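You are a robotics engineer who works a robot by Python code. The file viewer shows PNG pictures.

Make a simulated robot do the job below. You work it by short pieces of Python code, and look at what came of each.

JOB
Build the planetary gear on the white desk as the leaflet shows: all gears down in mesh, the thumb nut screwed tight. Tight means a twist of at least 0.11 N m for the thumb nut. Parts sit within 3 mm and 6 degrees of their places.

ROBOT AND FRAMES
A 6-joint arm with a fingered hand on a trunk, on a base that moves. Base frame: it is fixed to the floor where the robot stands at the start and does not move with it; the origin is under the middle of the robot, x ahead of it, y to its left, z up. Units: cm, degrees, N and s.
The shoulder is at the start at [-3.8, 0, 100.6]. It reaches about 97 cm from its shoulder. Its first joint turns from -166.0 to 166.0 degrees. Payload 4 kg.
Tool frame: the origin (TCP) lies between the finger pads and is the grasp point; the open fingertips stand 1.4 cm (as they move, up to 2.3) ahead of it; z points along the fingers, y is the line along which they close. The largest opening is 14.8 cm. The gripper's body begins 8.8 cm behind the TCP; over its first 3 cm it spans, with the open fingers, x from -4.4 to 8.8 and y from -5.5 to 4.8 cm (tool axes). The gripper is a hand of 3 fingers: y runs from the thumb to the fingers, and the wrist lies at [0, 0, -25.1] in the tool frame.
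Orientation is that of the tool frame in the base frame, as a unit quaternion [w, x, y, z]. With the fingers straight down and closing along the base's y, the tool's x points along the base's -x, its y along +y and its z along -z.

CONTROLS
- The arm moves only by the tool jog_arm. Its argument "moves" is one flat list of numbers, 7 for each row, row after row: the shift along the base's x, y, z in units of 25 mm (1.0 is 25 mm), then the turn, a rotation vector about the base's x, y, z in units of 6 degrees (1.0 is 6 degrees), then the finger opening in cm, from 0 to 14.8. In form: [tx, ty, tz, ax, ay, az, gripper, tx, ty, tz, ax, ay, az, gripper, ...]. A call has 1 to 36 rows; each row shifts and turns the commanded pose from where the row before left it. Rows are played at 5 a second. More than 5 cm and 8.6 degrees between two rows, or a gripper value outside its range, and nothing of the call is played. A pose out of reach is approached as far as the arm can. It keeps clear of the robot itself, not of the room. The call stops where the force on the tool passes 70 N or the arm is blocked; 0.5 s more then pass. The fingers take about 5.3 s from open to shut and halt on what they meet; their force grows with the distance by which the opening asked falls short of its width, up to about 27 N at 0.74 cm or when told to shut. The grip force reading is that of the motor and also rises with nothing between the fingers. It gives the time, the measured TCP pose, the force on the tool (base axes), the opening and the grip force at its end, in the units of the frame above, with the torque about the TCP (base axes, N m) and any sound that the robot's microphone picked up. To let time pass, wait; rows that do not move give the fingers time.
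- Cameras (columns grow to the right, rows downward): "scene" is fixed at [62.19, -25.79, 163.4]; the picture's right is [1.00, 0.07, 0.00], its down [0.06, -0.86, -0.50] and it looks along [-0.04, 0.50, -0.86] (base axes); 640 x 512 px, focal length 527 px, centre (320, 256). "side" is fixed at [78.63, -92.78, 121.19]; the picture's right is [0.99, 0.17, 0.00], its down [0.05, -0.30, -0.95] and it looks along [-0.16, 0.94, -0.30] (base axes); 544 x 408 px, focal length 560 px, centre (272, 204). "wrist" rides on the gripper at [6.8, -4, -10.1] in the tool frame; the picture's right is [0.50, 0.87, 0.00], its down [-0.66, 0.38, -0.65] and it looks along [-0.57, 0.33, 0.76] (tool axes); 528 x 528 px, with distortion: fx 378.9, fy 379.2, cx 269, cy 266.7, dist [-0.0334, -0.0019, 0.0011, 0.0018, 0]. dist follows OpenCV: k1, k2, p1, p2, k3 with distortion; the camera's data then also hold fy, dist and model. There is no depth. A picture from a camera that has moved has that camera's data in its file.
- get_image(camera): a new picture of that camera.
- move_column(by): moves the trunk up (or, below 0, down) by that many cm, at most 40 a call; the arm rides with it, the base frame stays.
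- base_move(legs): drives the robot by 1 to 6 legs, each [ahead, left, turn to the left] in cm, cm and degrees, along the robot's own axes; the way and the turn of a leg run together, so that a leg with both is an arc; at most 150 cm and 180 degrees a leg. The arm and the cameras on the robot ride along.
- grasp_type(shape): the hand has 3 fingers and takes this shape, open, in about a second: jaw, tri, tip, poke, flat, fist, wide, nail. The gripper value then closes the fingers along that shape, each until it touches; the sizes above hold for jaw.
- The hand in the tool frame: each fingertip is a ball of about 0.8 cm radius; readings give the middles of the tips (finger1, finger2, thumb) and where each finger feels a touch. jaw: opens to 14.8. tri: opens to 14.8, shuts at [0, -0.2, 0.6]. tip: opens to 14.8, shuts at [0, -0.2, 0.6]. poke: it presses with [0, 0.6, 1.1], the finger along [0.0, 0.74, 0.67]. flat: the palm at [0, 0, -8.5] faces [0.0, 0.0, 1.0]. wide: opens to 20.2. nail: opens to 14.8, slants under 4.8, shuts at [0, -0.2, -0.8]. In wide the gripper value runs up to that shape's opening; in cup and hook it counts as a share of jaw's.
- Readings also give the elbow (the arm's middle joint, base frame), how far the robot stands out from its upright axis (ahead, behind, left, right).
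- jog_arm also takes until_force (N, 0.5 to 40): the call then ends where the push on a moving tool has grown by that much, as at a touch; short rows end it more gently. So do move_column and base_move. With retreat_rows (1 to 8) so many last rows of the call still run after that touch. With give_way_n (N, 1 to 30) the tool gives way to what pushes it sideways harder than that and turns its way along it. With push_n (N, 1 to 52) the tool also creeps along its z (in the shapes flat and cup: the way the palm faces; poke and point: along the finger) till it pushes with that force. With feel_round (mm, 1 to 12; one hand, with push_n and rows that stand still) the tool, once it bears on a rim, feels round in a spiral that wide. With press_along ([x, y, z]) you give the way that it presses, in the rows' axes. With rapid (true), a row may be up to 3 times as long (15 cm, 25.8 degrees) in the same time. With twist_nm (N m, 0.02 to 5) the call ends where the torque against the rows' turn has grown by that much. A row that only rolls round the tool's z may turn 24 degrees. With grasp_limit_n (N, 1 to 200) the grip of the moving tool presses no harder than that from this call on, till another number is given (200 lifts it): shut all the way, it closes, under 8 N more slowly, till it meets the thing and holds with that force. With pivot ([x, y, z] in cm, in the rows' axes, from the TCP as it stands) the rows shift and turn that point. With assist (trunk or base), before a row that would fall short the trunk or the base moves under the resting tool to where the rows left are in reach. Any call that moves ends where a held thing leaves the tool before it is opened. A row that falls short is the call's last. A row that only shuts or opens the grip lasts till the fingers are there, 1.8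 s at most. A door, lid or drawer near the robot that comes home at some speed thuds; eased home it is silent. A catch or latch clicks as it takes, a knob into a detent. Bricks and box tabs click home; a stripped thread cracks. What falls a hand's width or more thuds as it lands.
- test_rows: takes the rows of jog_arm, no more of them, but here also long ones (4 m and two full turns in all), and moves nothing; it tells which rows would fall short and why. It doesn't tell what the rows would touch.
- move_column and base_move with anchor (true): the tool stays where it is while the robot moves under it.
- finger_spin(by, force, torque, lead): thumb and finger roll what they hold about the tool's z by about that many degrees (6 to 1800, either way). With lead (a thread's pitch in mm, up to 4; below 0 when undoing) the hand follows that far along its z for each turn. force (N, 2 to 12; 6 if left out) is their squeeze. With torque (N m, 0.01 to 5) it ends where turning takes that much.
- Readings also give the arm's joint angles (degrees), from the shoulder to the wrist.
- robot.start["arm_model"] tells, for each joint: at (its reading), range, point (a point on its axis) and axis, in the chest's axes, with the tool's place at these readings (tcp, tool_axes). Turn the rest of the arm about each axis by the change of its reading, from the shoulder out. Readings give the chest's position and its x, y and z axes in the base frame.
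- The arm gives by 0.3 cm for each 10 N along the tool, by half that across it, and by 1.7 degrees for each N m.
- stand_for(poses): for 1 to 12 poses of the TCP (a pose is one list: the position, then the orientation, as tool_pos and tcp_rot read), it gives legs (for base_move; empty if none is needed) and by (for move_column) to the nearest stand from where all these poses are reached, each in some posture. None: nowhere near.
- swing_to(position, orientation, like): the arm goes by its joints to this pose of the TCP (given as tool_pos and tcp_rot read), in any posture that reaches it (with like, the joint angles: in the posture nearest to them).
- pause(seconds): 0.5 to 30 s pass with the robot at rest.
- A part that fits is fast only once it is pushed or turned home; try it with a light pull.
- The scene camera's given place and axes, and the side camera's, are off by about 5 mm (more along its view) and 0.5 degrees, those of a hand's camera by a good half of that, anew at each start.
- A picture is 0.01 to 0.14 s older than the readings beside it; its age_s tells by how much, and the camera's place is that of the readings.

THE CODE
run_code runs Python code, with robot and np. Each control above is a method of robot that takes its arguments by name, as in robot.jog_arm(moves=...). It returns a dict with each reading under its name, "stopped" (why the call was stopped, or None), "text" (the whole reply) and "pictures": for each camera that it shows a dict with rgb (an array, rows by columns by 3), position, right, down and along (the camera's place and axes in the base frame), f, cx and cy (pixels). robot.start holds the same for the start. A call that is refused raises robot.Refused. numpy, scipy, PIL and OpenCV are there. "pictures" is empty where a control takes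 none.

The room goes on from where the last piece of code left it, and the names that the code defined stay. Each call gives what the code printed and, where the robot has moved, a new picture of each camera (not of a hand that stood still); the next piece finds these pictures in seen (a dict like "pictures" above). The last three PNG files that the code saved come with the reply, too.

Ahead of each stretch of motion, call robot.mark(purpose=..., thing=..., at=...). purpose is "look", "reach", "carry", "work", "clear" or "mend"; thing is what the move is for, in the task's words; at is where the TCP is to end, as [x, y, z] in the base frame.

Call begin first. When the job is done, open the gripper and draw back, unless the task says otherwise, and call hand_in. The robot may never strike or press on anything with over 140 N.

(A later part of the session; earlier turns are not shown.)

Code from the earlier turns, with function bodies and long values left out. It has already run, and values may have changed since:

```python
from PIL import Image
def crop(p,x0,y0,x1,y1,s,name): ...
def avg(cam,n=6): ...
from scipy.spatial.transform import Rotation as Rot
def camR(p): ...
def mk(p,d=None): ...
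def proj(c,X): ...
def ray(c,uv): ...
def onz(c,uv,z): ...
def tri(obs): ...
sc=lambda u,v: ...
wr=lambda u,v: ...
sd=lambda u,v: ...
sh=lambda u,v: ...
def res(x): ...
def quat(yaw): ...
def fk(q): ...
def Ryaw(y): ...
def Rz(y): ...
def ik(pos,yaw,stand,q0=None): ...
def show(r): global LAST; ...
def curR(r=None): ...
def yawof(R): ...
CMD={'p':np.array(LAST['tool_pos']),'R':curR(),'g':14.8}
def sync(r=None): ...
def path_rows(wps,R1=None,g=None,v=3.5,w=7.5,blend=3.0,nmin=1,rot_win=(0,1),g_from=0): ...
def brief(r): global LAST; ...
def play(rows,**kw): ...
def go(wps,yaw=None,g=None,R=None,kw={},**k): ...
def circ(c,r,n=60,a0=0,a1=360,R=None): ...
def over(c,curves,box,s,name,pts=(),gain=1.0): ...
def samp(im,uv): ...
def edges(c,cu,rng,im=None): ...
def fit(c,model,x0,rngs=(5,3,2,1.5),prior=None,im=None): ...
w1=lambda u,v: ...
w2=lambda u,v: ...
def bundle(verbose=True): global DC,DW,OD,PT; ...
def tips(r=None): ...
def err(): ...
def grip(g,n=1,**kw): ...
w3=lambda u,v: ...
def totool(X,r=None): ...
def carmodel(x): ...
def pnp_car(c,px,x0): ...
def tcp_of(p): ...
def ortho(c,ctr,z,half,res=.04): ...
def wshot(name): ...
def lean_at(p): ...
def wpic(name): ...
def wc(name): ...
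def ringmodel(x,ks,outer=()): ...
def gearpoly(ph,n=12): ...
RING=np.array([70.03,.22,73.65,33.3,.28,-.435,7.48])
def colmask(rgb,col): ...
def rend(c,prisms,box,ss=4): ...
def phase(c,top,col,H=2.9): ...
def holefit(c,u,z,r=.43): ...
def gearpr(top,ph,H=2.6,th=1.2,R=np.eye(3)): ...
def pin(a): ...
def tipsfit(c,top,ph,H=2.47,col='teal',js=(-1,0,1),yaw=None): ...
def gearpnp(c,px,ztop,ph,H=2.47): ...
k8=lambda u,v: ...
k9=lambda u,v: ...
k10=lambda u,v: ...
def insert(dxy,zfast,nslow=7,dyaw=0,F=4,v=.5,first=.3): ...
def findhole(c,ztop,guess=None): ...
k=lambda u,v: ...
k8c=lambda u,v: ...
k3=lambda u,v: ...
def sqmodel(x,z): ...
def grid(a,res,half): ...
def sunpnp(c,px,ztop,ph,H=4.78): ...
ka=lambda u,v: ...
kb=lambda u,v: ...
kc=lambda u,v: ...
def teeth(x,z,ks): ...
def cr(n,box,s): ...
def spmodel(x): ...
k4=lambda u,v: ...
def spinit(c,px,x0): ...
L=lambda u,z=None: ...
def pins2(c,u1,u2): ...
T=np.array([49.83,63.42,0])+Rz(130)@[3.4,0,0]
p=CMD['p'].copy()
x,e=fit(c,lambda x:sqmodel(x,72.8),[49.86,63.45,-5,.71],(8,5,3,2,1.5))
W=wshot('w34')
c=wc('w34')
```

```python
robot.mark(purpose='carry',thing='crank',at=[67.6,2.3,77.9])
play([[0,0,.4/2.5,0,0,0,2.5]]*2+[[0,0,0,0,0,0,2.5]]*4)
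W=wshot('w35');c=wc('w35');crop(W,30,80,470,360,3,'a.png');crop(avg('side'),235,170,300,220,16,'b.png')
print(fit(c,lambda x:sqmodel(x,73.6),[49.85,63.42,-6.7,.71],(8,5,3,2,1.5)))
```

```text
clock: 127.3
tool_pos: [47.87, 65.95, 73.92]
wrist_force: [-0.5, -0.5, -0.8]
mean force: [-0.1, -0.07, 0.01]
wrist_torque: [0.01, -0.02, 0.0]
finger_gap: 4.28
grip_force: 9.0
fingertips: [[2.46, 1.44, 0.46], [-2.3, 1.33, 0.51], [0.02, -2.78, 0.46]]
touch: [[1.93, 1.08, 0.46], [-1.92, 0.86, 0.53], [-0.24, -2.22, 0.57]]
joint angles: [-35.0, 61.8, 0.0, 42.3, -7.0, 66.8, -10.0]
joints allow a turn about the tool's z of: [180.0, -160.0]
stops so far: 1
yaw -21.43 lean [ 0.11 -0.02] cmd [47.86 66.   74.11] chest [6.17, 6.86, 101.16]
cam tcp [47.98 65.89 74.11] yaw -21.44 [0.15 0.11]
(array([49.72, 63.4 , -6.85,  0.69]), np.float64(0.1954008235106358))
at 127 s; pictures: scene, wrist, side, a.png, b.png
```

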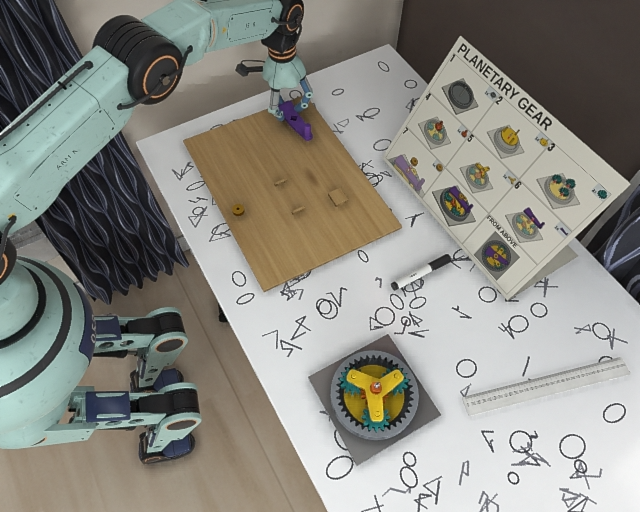

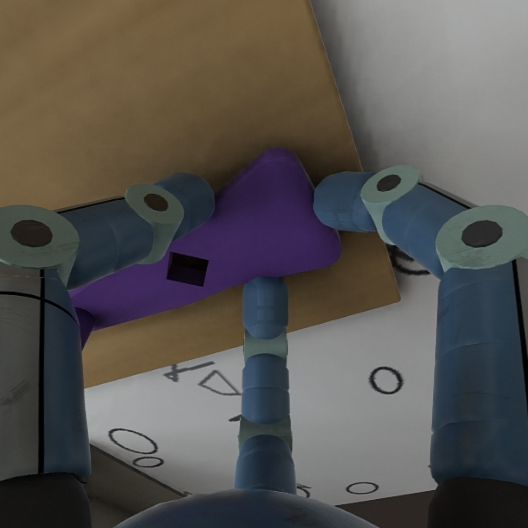

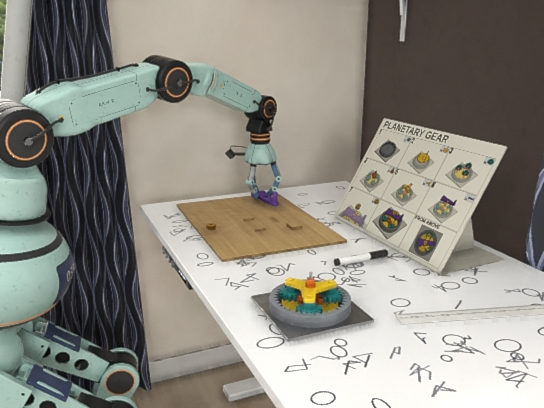

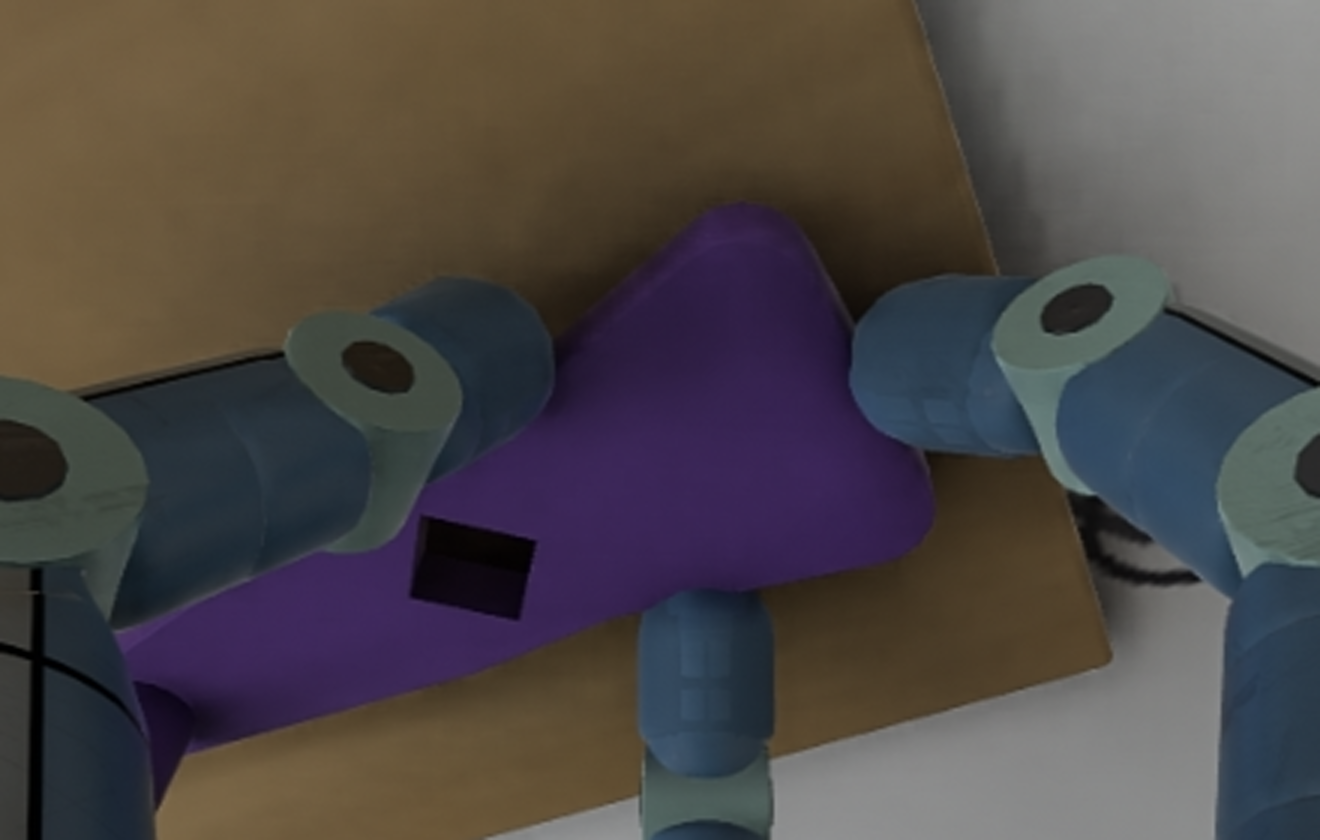

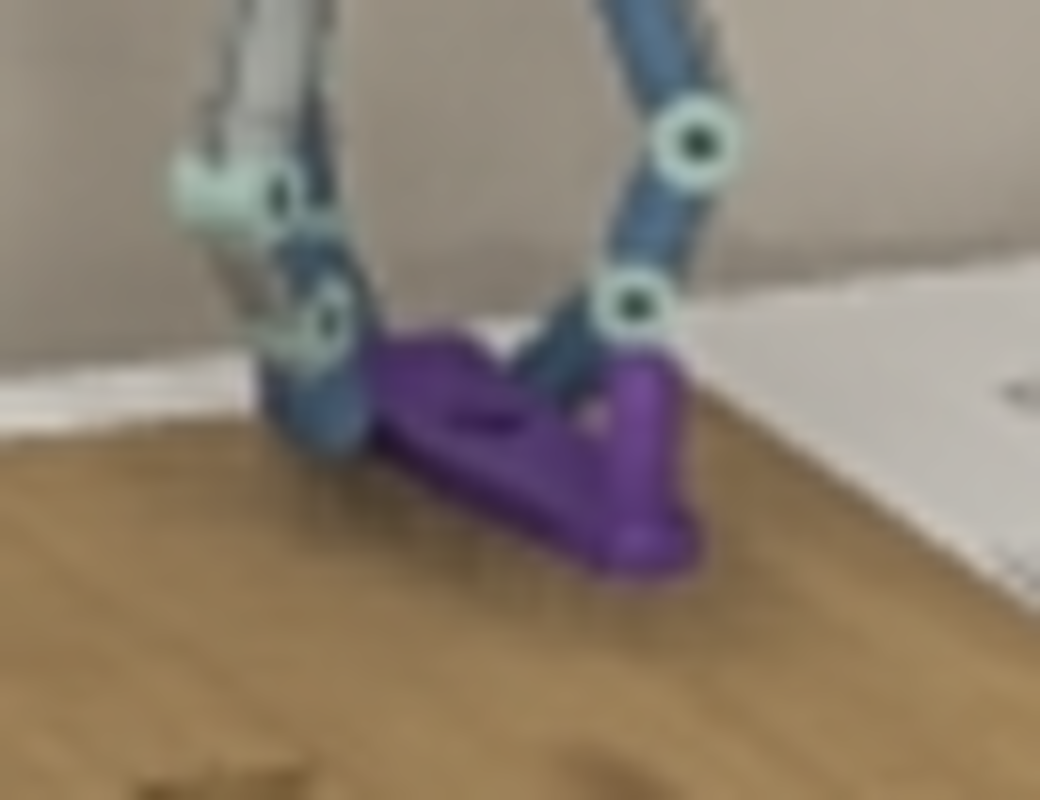

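```python
brief(robot.pause(seconds=2))
W=wshot('w36');c=wc('w36');crop(W,30,80,470,360,3,'a.png')
print(fit(c,lambda x:sqmodel(x,73.6),[49.75,63.42,-6.7,.71],(8,5,3,2,1.5)))
```

```text
clock: 129.3
tool_pos: [47.87, 65.95, 73.92]
wrist_force: [0.4, 1.2, 0.1]
mean force: [-0.1, -0.09, -0.33]
wrist_torque: [-0.03, 0.04, 0.01]
finger_gap: 4.3
grip_force: 9.2
fingertips: [[2.46, 1.44, 0.46], [-2.3, 1.33, 0.51], [0.02, -2.78, 0.46]]
touch: [[1.92, 1.15, 0.52], [-2.01, 0.9, 0.47], [-0.28, -2.26, 0.56]]
joint angles: [-35.0, 61.8, 0.0, 42.3, -7.0, 66.8, -10.0]
stops so far: 1
yaw -21.43 lean [ 0.11 -0.02] cmd [47.86 66.   74.11] chest [6.16, 6.86, 101.16]
cam tcp [47.98 65.89 74.11] yaw -21.44 [0.15 0.12]
(array([49.73, 63.38, -7.63,  0.7 ]), np.float64(0.1504008826537387))
at 129 s; pictures: scene, wrist, side, a.png
```

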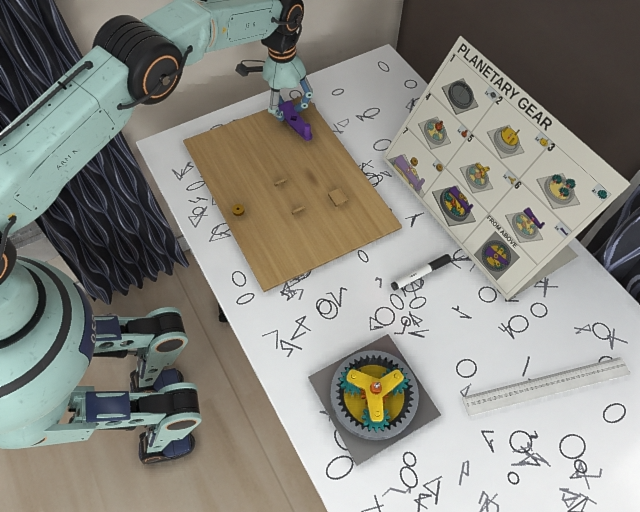

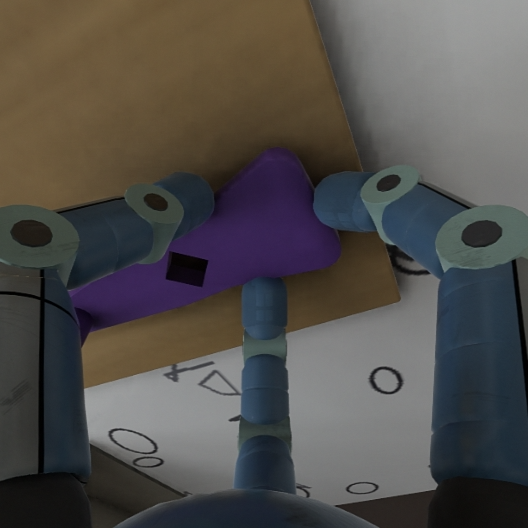

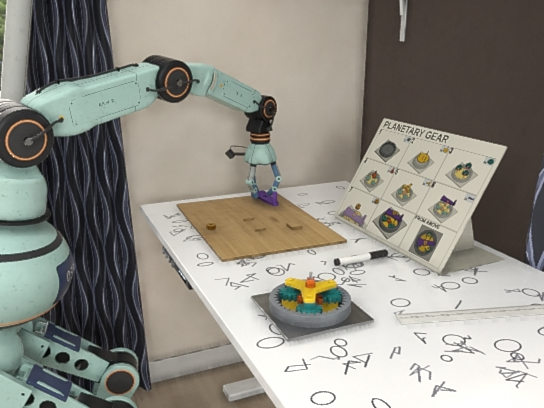

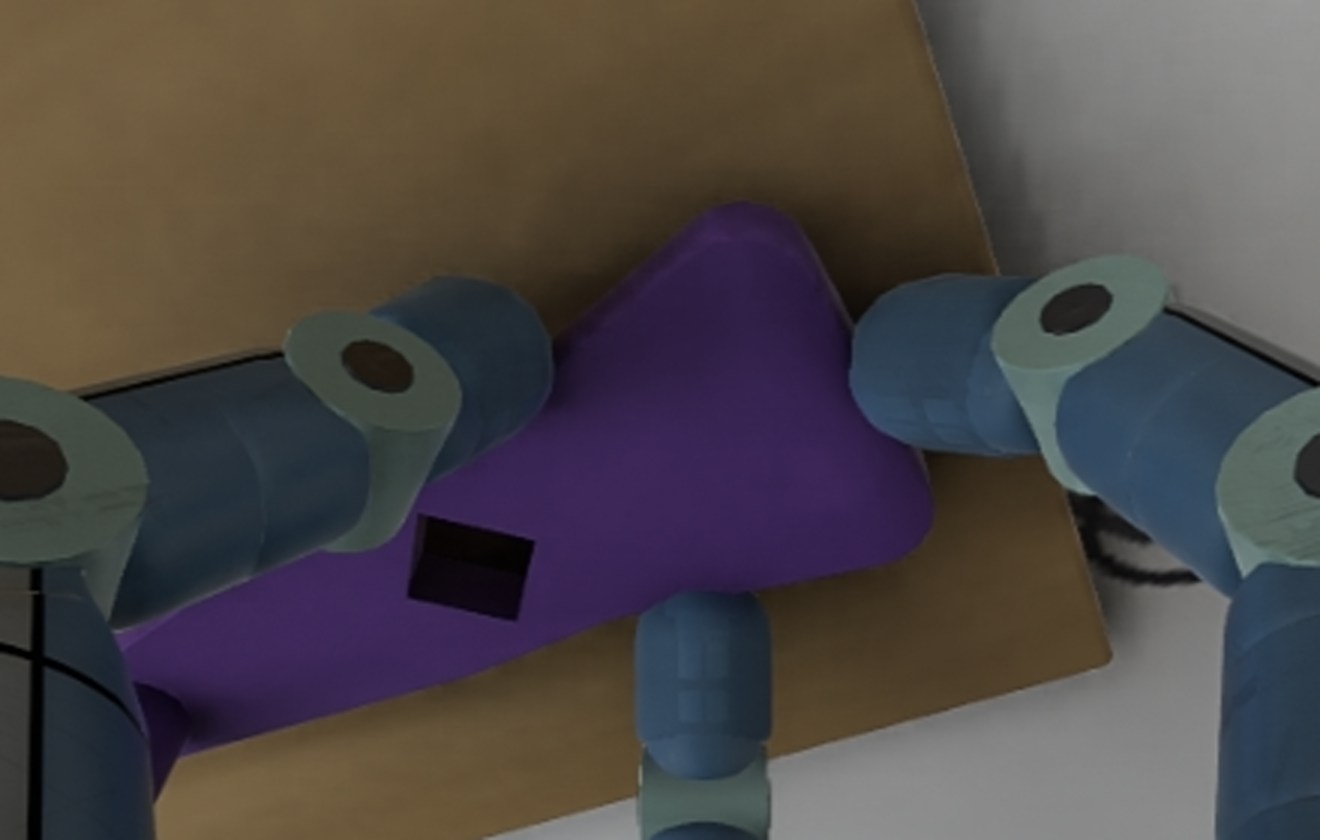

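```python
c28=wc('w28');Q=onz(c28,np.array([k(537,755),k(676,782),k(507,848)]),77.45);print(Q)
sq,e=fit(c28,lambda x:[l for i,l in enumerate(sqmodel(x,77.45))],[*((Q[1]+Q[2])/2)[:2],3.5,.67],(2,1.5));print(sq,e)
print([np.degrees(np.arctan2(*(Q[i]-Q[0])[1::-1])) for i in(1,2)])
dy=3.6+7.0
q=np.array([70.08,.17])-(Rz(dy)@[1.94,-2.6,0])[:2]
R1=Rot.from_rotvec(np.radians(1.5)*(Rz(-41.4-90)@[1,0,0])).as_matrix()@Ryaw(-21.6+dy)
print('knob end rises',(R1@Ryaw(-21.6+dy).T@Rz(-41.4)@[9,0,0])[2],q)
robot.mark(purpose='carry',thing='crank',at=[*q,78])
p=CMD['p'].copy()
go([[p[0]+.5,p[1]-2,78.5],[*q,83],[*q,80.8]],R=R1,blend=3,rot_win=(.2,.9),v=3.2)
W=wshot('w37');c=wc('w37');crop(W,0,20,460,380,3,'a.png');SD37=avg('side');crop(SD37,255,215,365,325,10,'b.png')
```

```text
[[69.49 -0.75 77.45]
 [69.11  0.58 77.45]
 [70.73 -0.47 77.45]]
[69.97  0.1   4.91  0.67] 0.3110736803145032
[np.float64(105.80061719595749), np.float64(12.83844179994605)]
knob end rises 0.23559253477085854 [67.69  2.37]
clock: 135.7
tool_pos: [67.73, 2.38, 80.79]
wrist_force: [0.5, -0.6, 0.2]
wrist_torque: [0.06, 0.0, 0.0]
finger_gap: 4.29
grip_force: 8.9
fingertips: [[2.46, 1.29, 0.55], [-2.3, 1.33, 0.51], [0.02, -2.78, 0.46]]
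touch: [[1.93, 1.04, 0.54], [-1.98, 0.9, 0.61], [-0.24, -2.3, 0.58]]
joint angles: [27.3, 35.2, 0.0, 83.3, 5.3, 50.5, -87.5]
joints allow a turn about the tool's z of: [260.0, -80.0]
stops so far: 1
yaw -11.26 lean [ 0.94 -1.01] cmd [67.69  2.37 80.8 ] chest [6.17, 6.86, 101.16]
cam tcp [67.67  2.37 80.76] yaw -11.36 [ 1.02 -1.07]
at 136 s; pictures: scene, wrist, side, a.png, b.png
```

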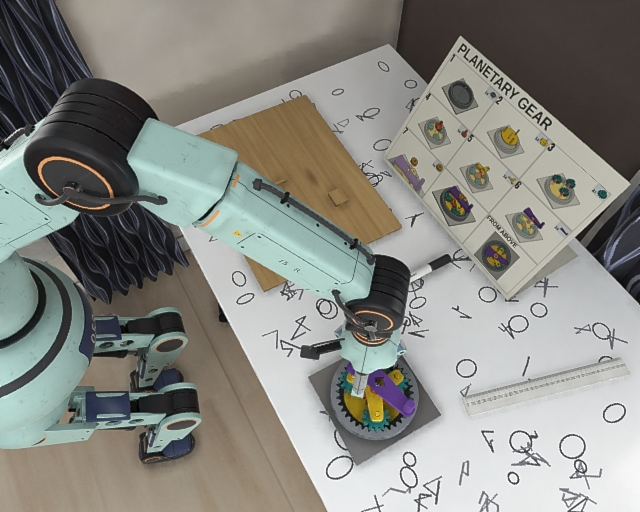

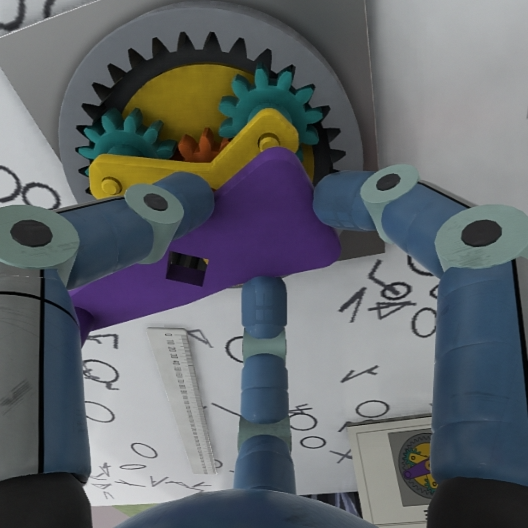

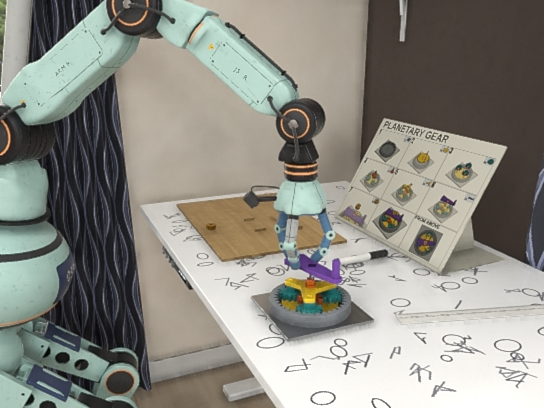

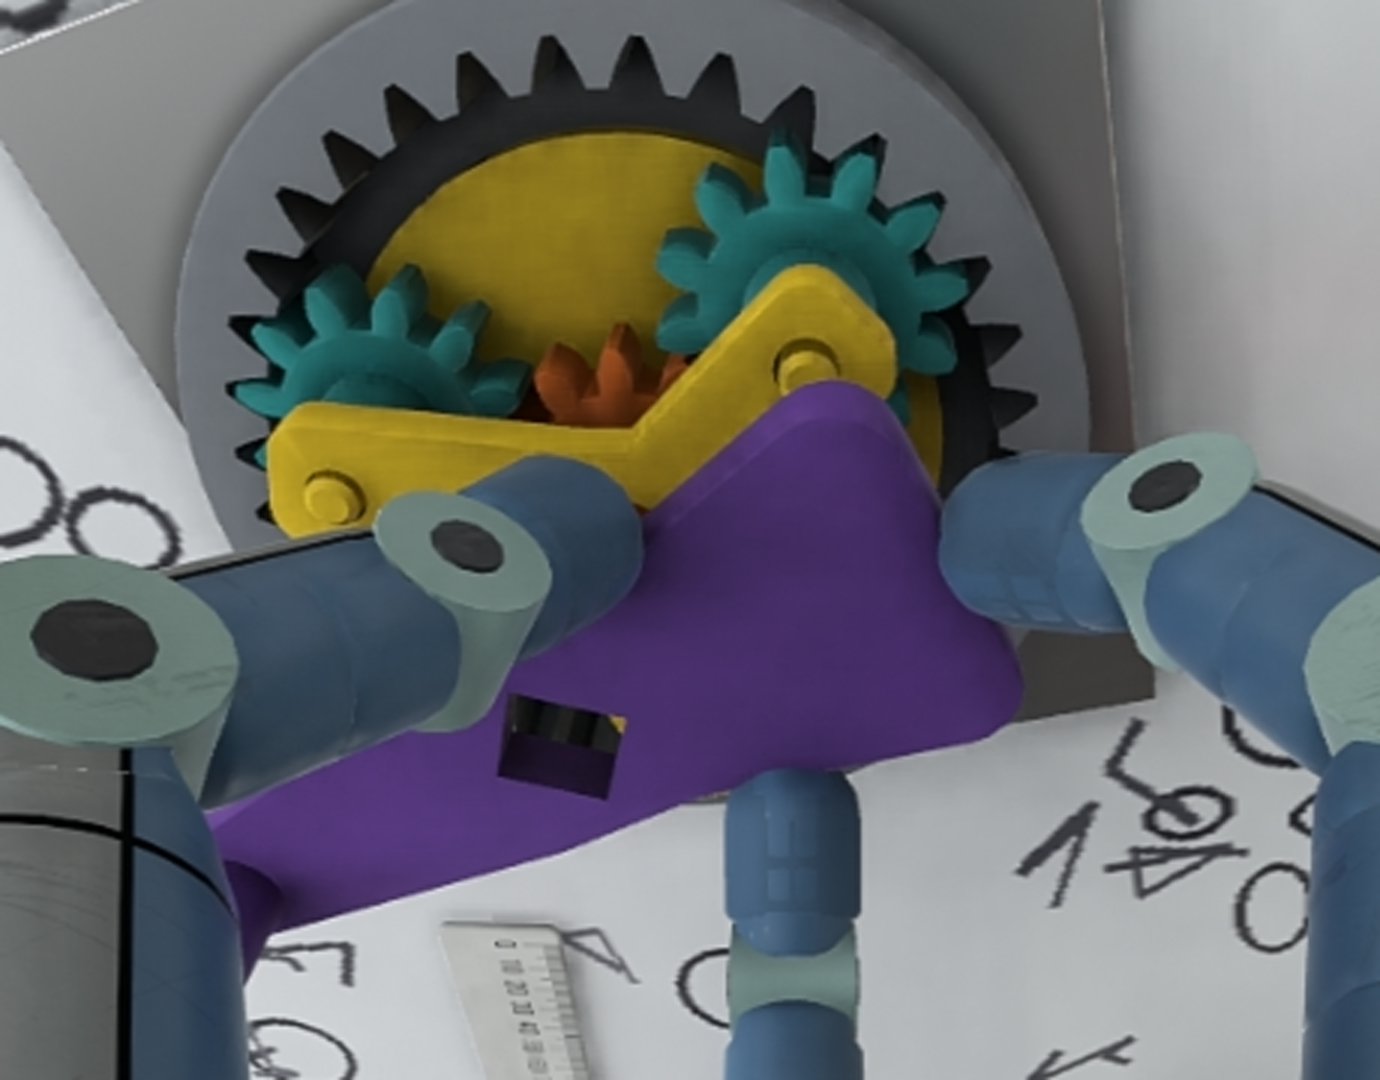

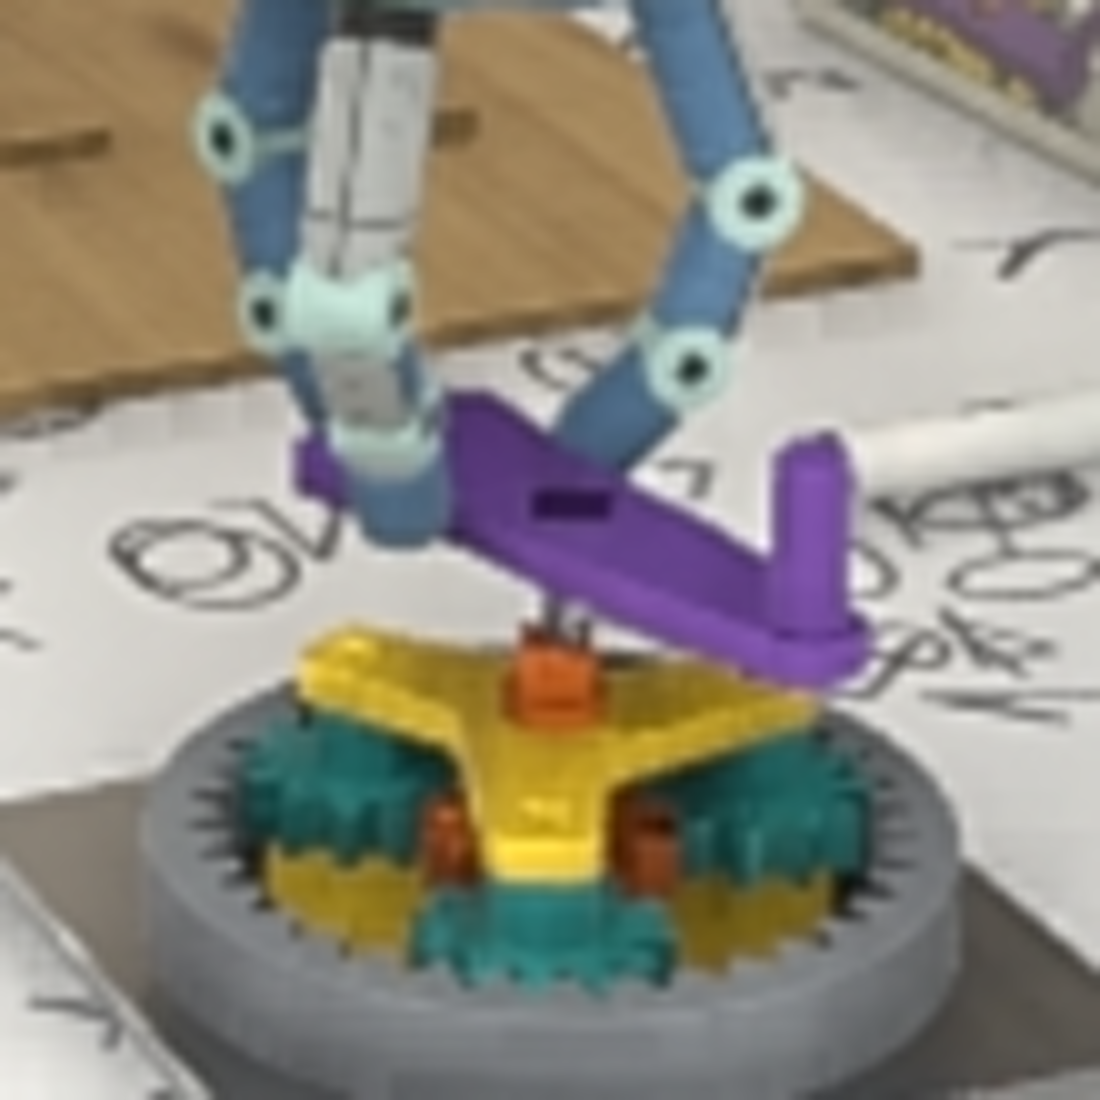

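```python
sq,e=fit(c28,lambda x:sqmodel(x,77.45),[69.93,.05,12,.67],(3,2,1.5));print(sq,e)
over(c28,sqmodel(sq,77.45),(215,210,305,320),10,'a.png',gain=1.4)
ks=list(range(15,25));xr,e=fit(c,lambda x:ringmodel([*x,*RING[4:]],ks,[(255,290),(115,150)]),RING[:4],(5,3,2,1.5));print('ring',xr,e)
kk=lambda u,v:(u/3,20+v/3)
print('pins',pins2(c,kk(811,375),kk(326,503)))
for cc,us in((c,[kk(613,352),kk(540,372)]),(c28,[k(612,452),k(517,458)])):
    for u in us:
        d=onz(cc,u,73.72)[:2]-(xr[:2] if cc is c else [70.03,.16]);print('tooth',np.hypot(*d),np.degrees(np.arctan2(d[1],d[0]))%30-15)
for z in(80.15,80.3):print(fit(c,lambda x:sqmodel(x,z),[70.05,.15,3.5,.7],(6,3,2,1.5)))
crop(avg('scene'),345,355,425,425,13,'b.png')
```

```text
[69.98  0.1   5.11  0.66] 0.24847884616167082
ring [70.11  0.18 73.73 33.78] 0.12494501458297405
pins [69.93  0.15 76.39 34.72]
tooth 2.3823857743099035 7.440062123216251
tooth 2.4419570712361782 6.976257670956045
tooth 2.3468926968945207 10.723170813107345
tooth 2.447800856360487 6.681772860896416
(array([70.23,  0.12,  3.51,  0.72]), np.float64(0.06936950801109179))
(array([70.08,  0.12,  3.53,  0.71]), np.float64(0.08164229492998995))
at 136 s; pictures: a.png, b.png
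```

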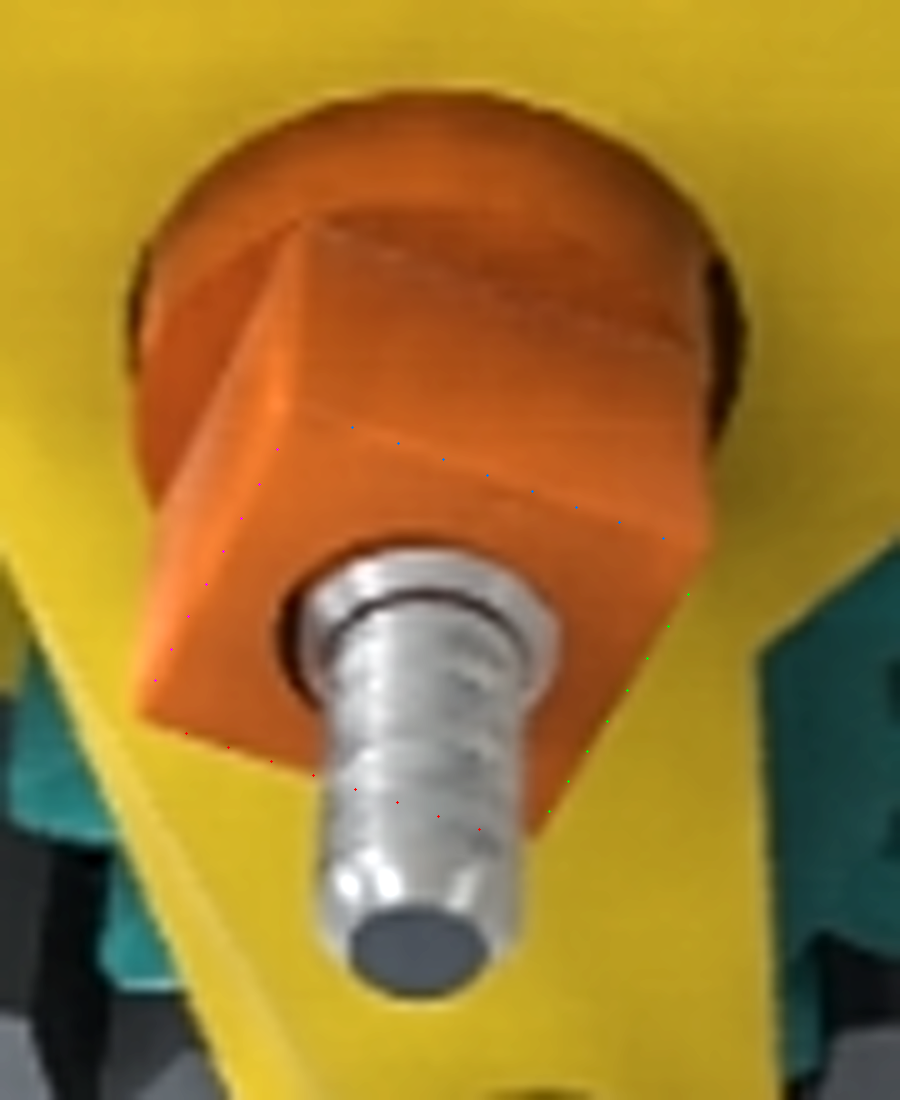

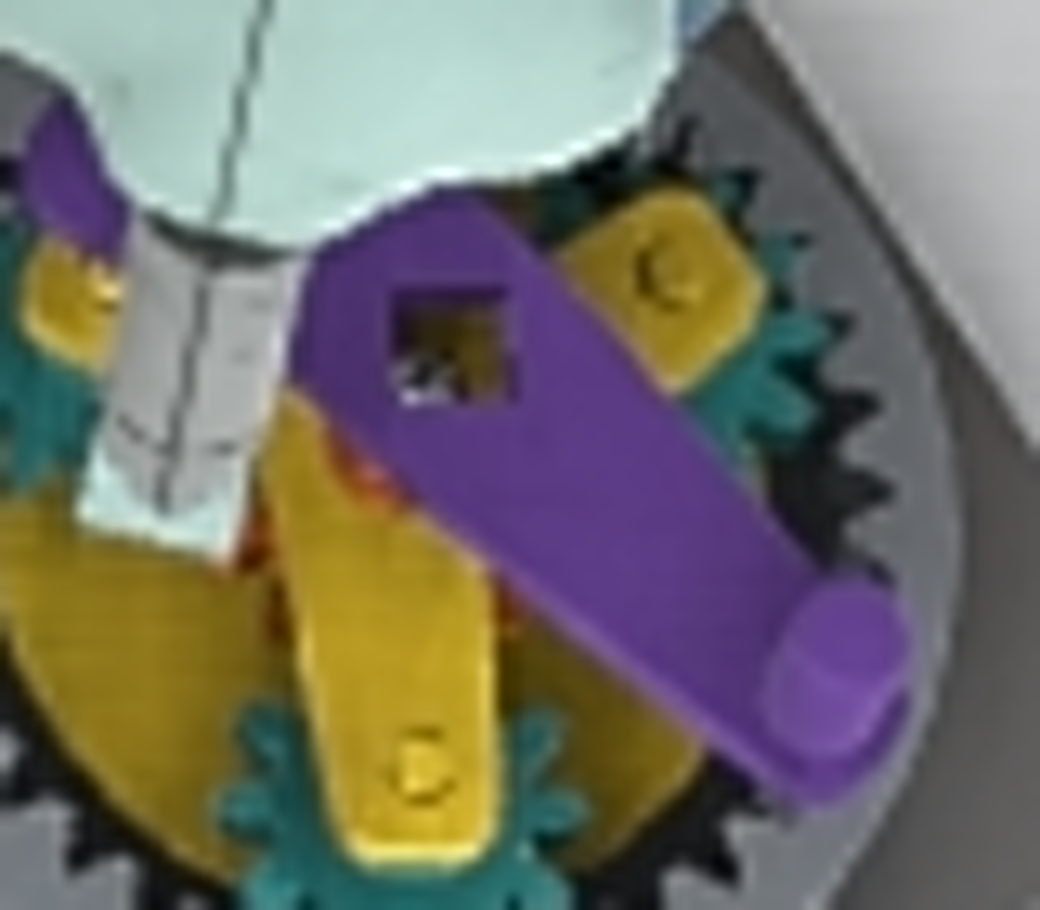

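```python
def about(ctr,dyaw): 
    d=CMD['p'][:2]-ctr;return Rz(dyaw)[:2,:2]@d-d
d=about(np.array([70.1,.12]),2.3)+[0,.02]
insert(d,79.1,dyaw=2.3,nslow=0,F=2.5,v=.5)
W=wshot('w38');c=wc('w38')
xr,e=fit(c,lambda x:ringmodel([*x,*RING[4:]],ks,[(255,290),(115,150)]),RING[:4],(5,3,2,1.5));print('ring',xr,e)
h,e=fit(c,lambda x:sqmodel([*x,.71],78.58),[70.1,.14,5.8],(3,2,1.5));print(h,e)
over(c,[np.concatenate(sqmodel([*h,.71],78.58)),np.concatenate(sqmodel([*h,.71],77.68)),np.concatenate(sqmodel([*h,.665],77.5)),circ([*h[:2],78.6],.2,16)],(150,230,230,305),14,'a.png',gain=1.6)
crop(avg('scene'),355,365,400,405,22,'b.png');crop(avg('side'),280,250,345,300,16,'c.png')
```

```text
clock: 137.0
tool_pos: [67.73, 2.26, 78.99]
wrist_force: [0.8, 0.5, -0.4]
wrist_torque: [-0.01, -0.01, -0.01]
finger_gap: 4.29
grip_force: 9.2
fingertips: [[2.46, 1.29, 0.55], [-2.3, 1.33, 0.51], [0.02, -2.78, 0.46]]
touch: [[1.91, 1.01, 0.5], [-2.05, 0.89, 0.56], [-0.2, -2.28, 0.59]]
joint angles: [27.3, 36.6, 0.0, 83.9, 5.5, 48.5, -90.5]
joints allow a turn about the tool's z of: [260.0, -80.0]
stops so far: 1
yaw -8.61 lean [ 1.07 -1.  ] cmd [67.61  2.29 79.1 ] chest [6.16, 6.86, 101.16]
cam tcp [67.66  2.28 79.03] yaw -8.53 [ 1.16 -0.97]
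ring [70.07  0.15 73.71 33.41] 0.14950705778139786
[70.11  0.14  6.09] 0.09839681211857118
at 137 s; pictures: scene, wrist, side, a.png, b.png, c.png
```

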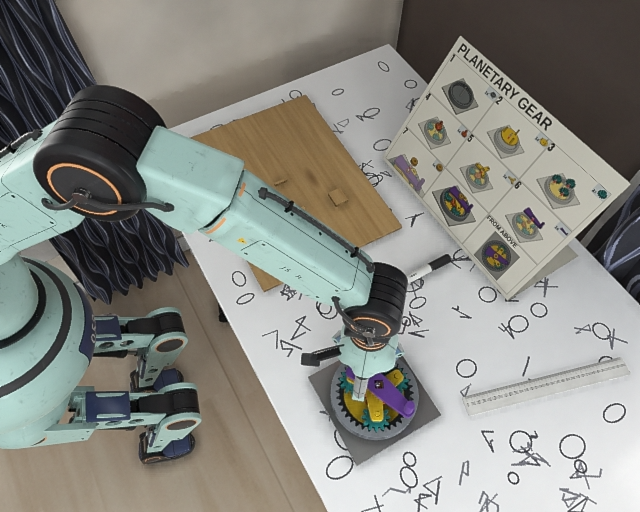

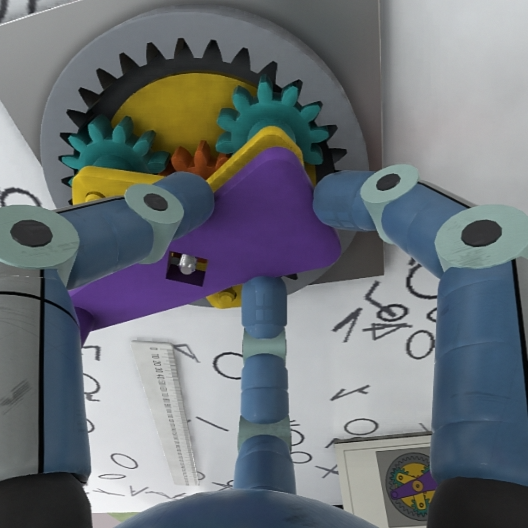

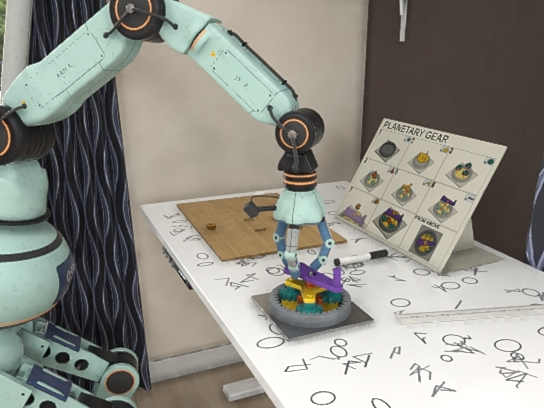

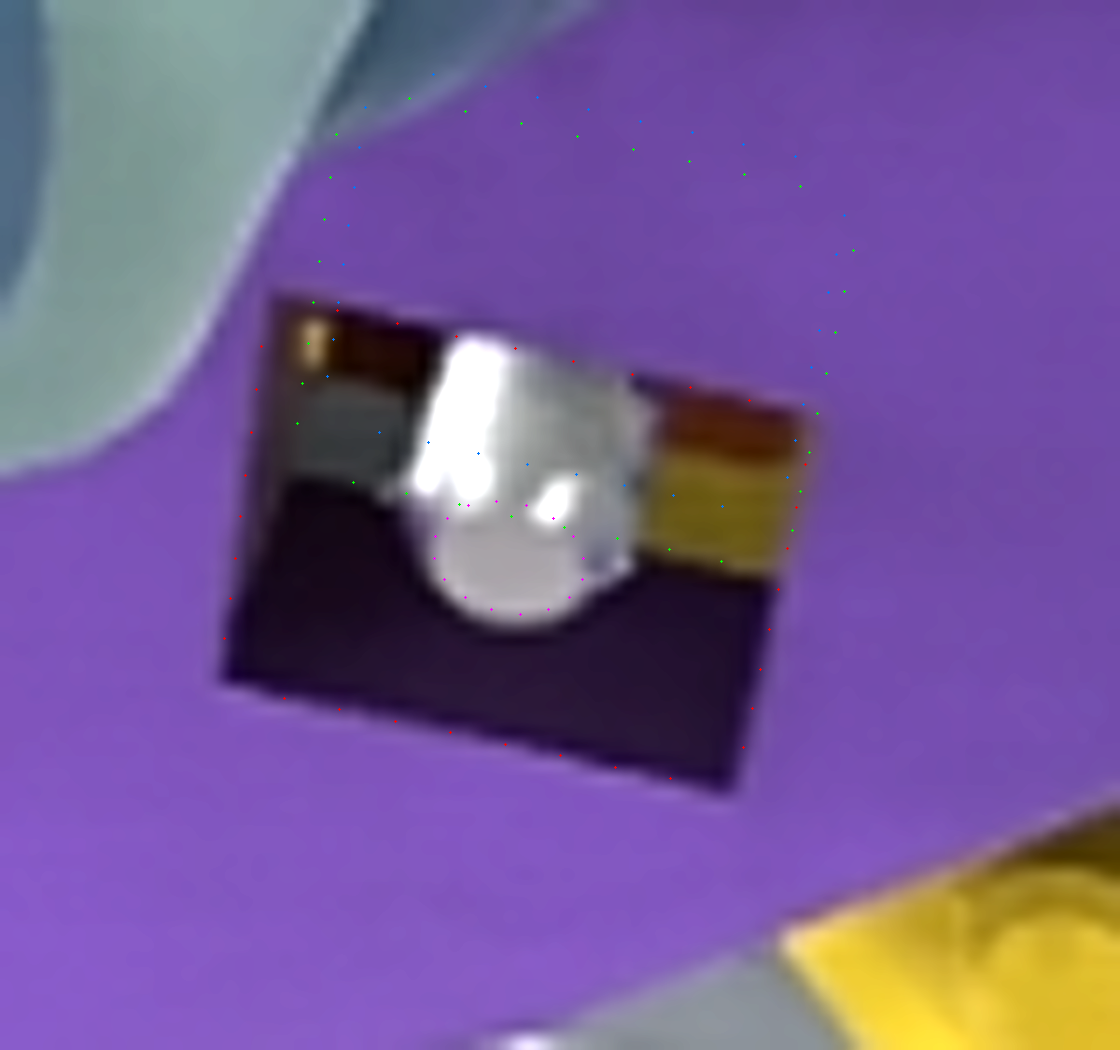

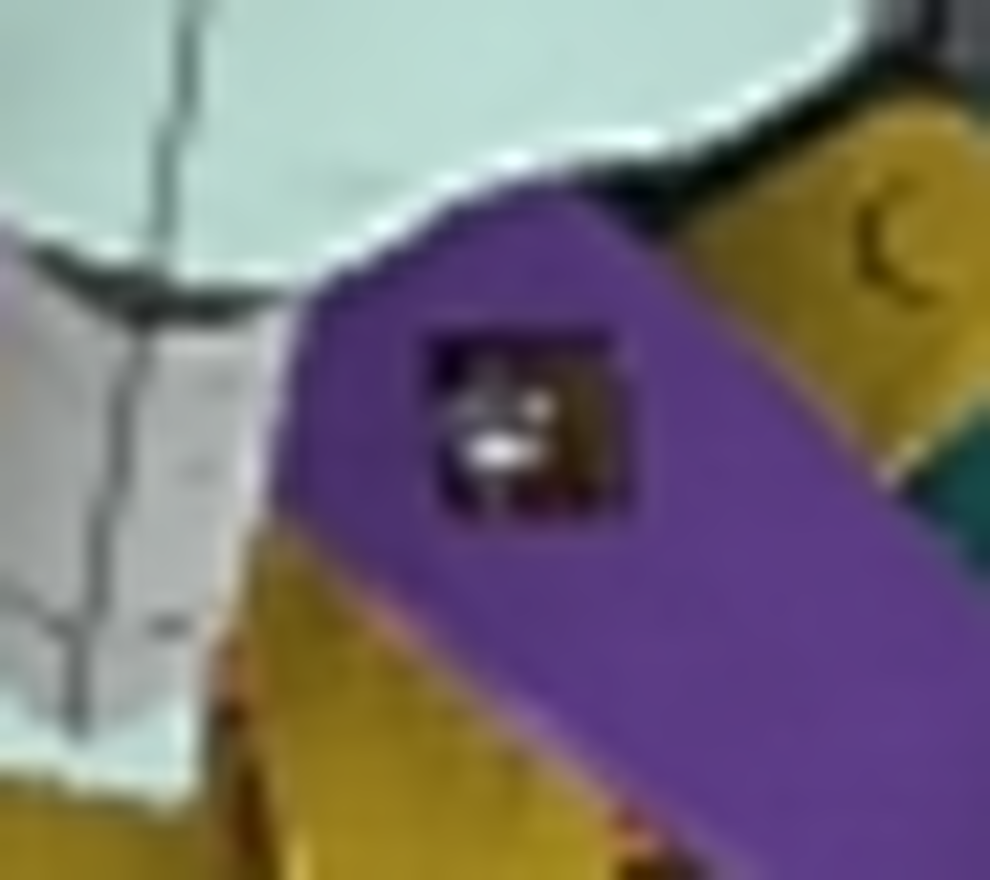

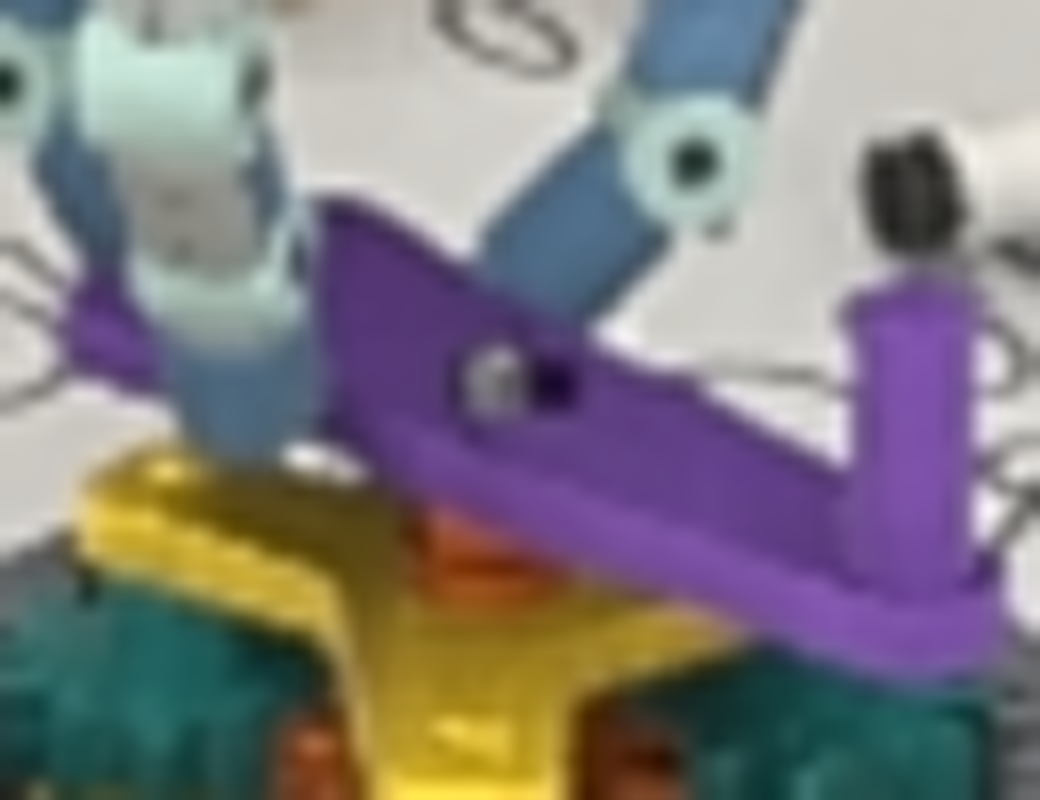

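```python
g=CMD['g'];p=CMD['p'].copy();R=CMD['R'].copy()
r=play([[-.21/2.5,-.03/2.5,0,0,0,0,g],[0,0,0,0,0,0,g]]+[[0,0,-.14/2.5,0,0,0,g]]*4,until_force=2.0)
if r['stopped']: CMD['p']=np.array([p[0]-.21,p[1]-.03,r['tool_pos'][2]]);CMD['R']=R
W=wshot('w39');c=wc('w39')
h,e=fit(c,lambda x:sqmodel([*x,.71],CMD['p'][2]-.65),[70.0,.12,6],(5,3,2,1.5));print(h,e)
over(c,[],(60,140,350,350),5,'a.png',gain=1.5)
crop(avg('scene'),355,365,400,405,22,'b.png');crop(avg('side'),280,250,345,300,16,'c.png')
```

```text
clock: 138.6
tool_pos: [67.47, 2.18, 78.4]
wrist_force: [0.2, -1.1, -0.8]
wrist_torque: [-0.03, 0.0, 0.01]
finger_gap: 4.29
grip_force: 9.4
fingertips: [[2.46, 1.29, 0.55], [-2.3, 1.33, 0.51], [0.02, -2.78, 0.46]]
touch: [[1.9, 0.99, 0.51], [-2.1, 0.86, 0.62], [-0.25, -2.36, 0.65]]
joint angles: [27.3, 36.8, 0.0, 84.5, 5.6, 47.7, -90.6]
joints allow a turn about the tool's z of: [260.0, -80.0]
stops so far: 1
yaw -8.61 lean [ 1.07 -1.  ] cmd [67.4   2.26 78.54] chest [6.17, 6.86, 101.16]
cam tcp [67.41  2.24 78.39] yaw -8.57 [ 1.15 -1.12]
[70.03  0.11  6.08] 0.27200547750459725
at 140 s; pictures: scene, wrist, side, a.png, b.png, c.png
```

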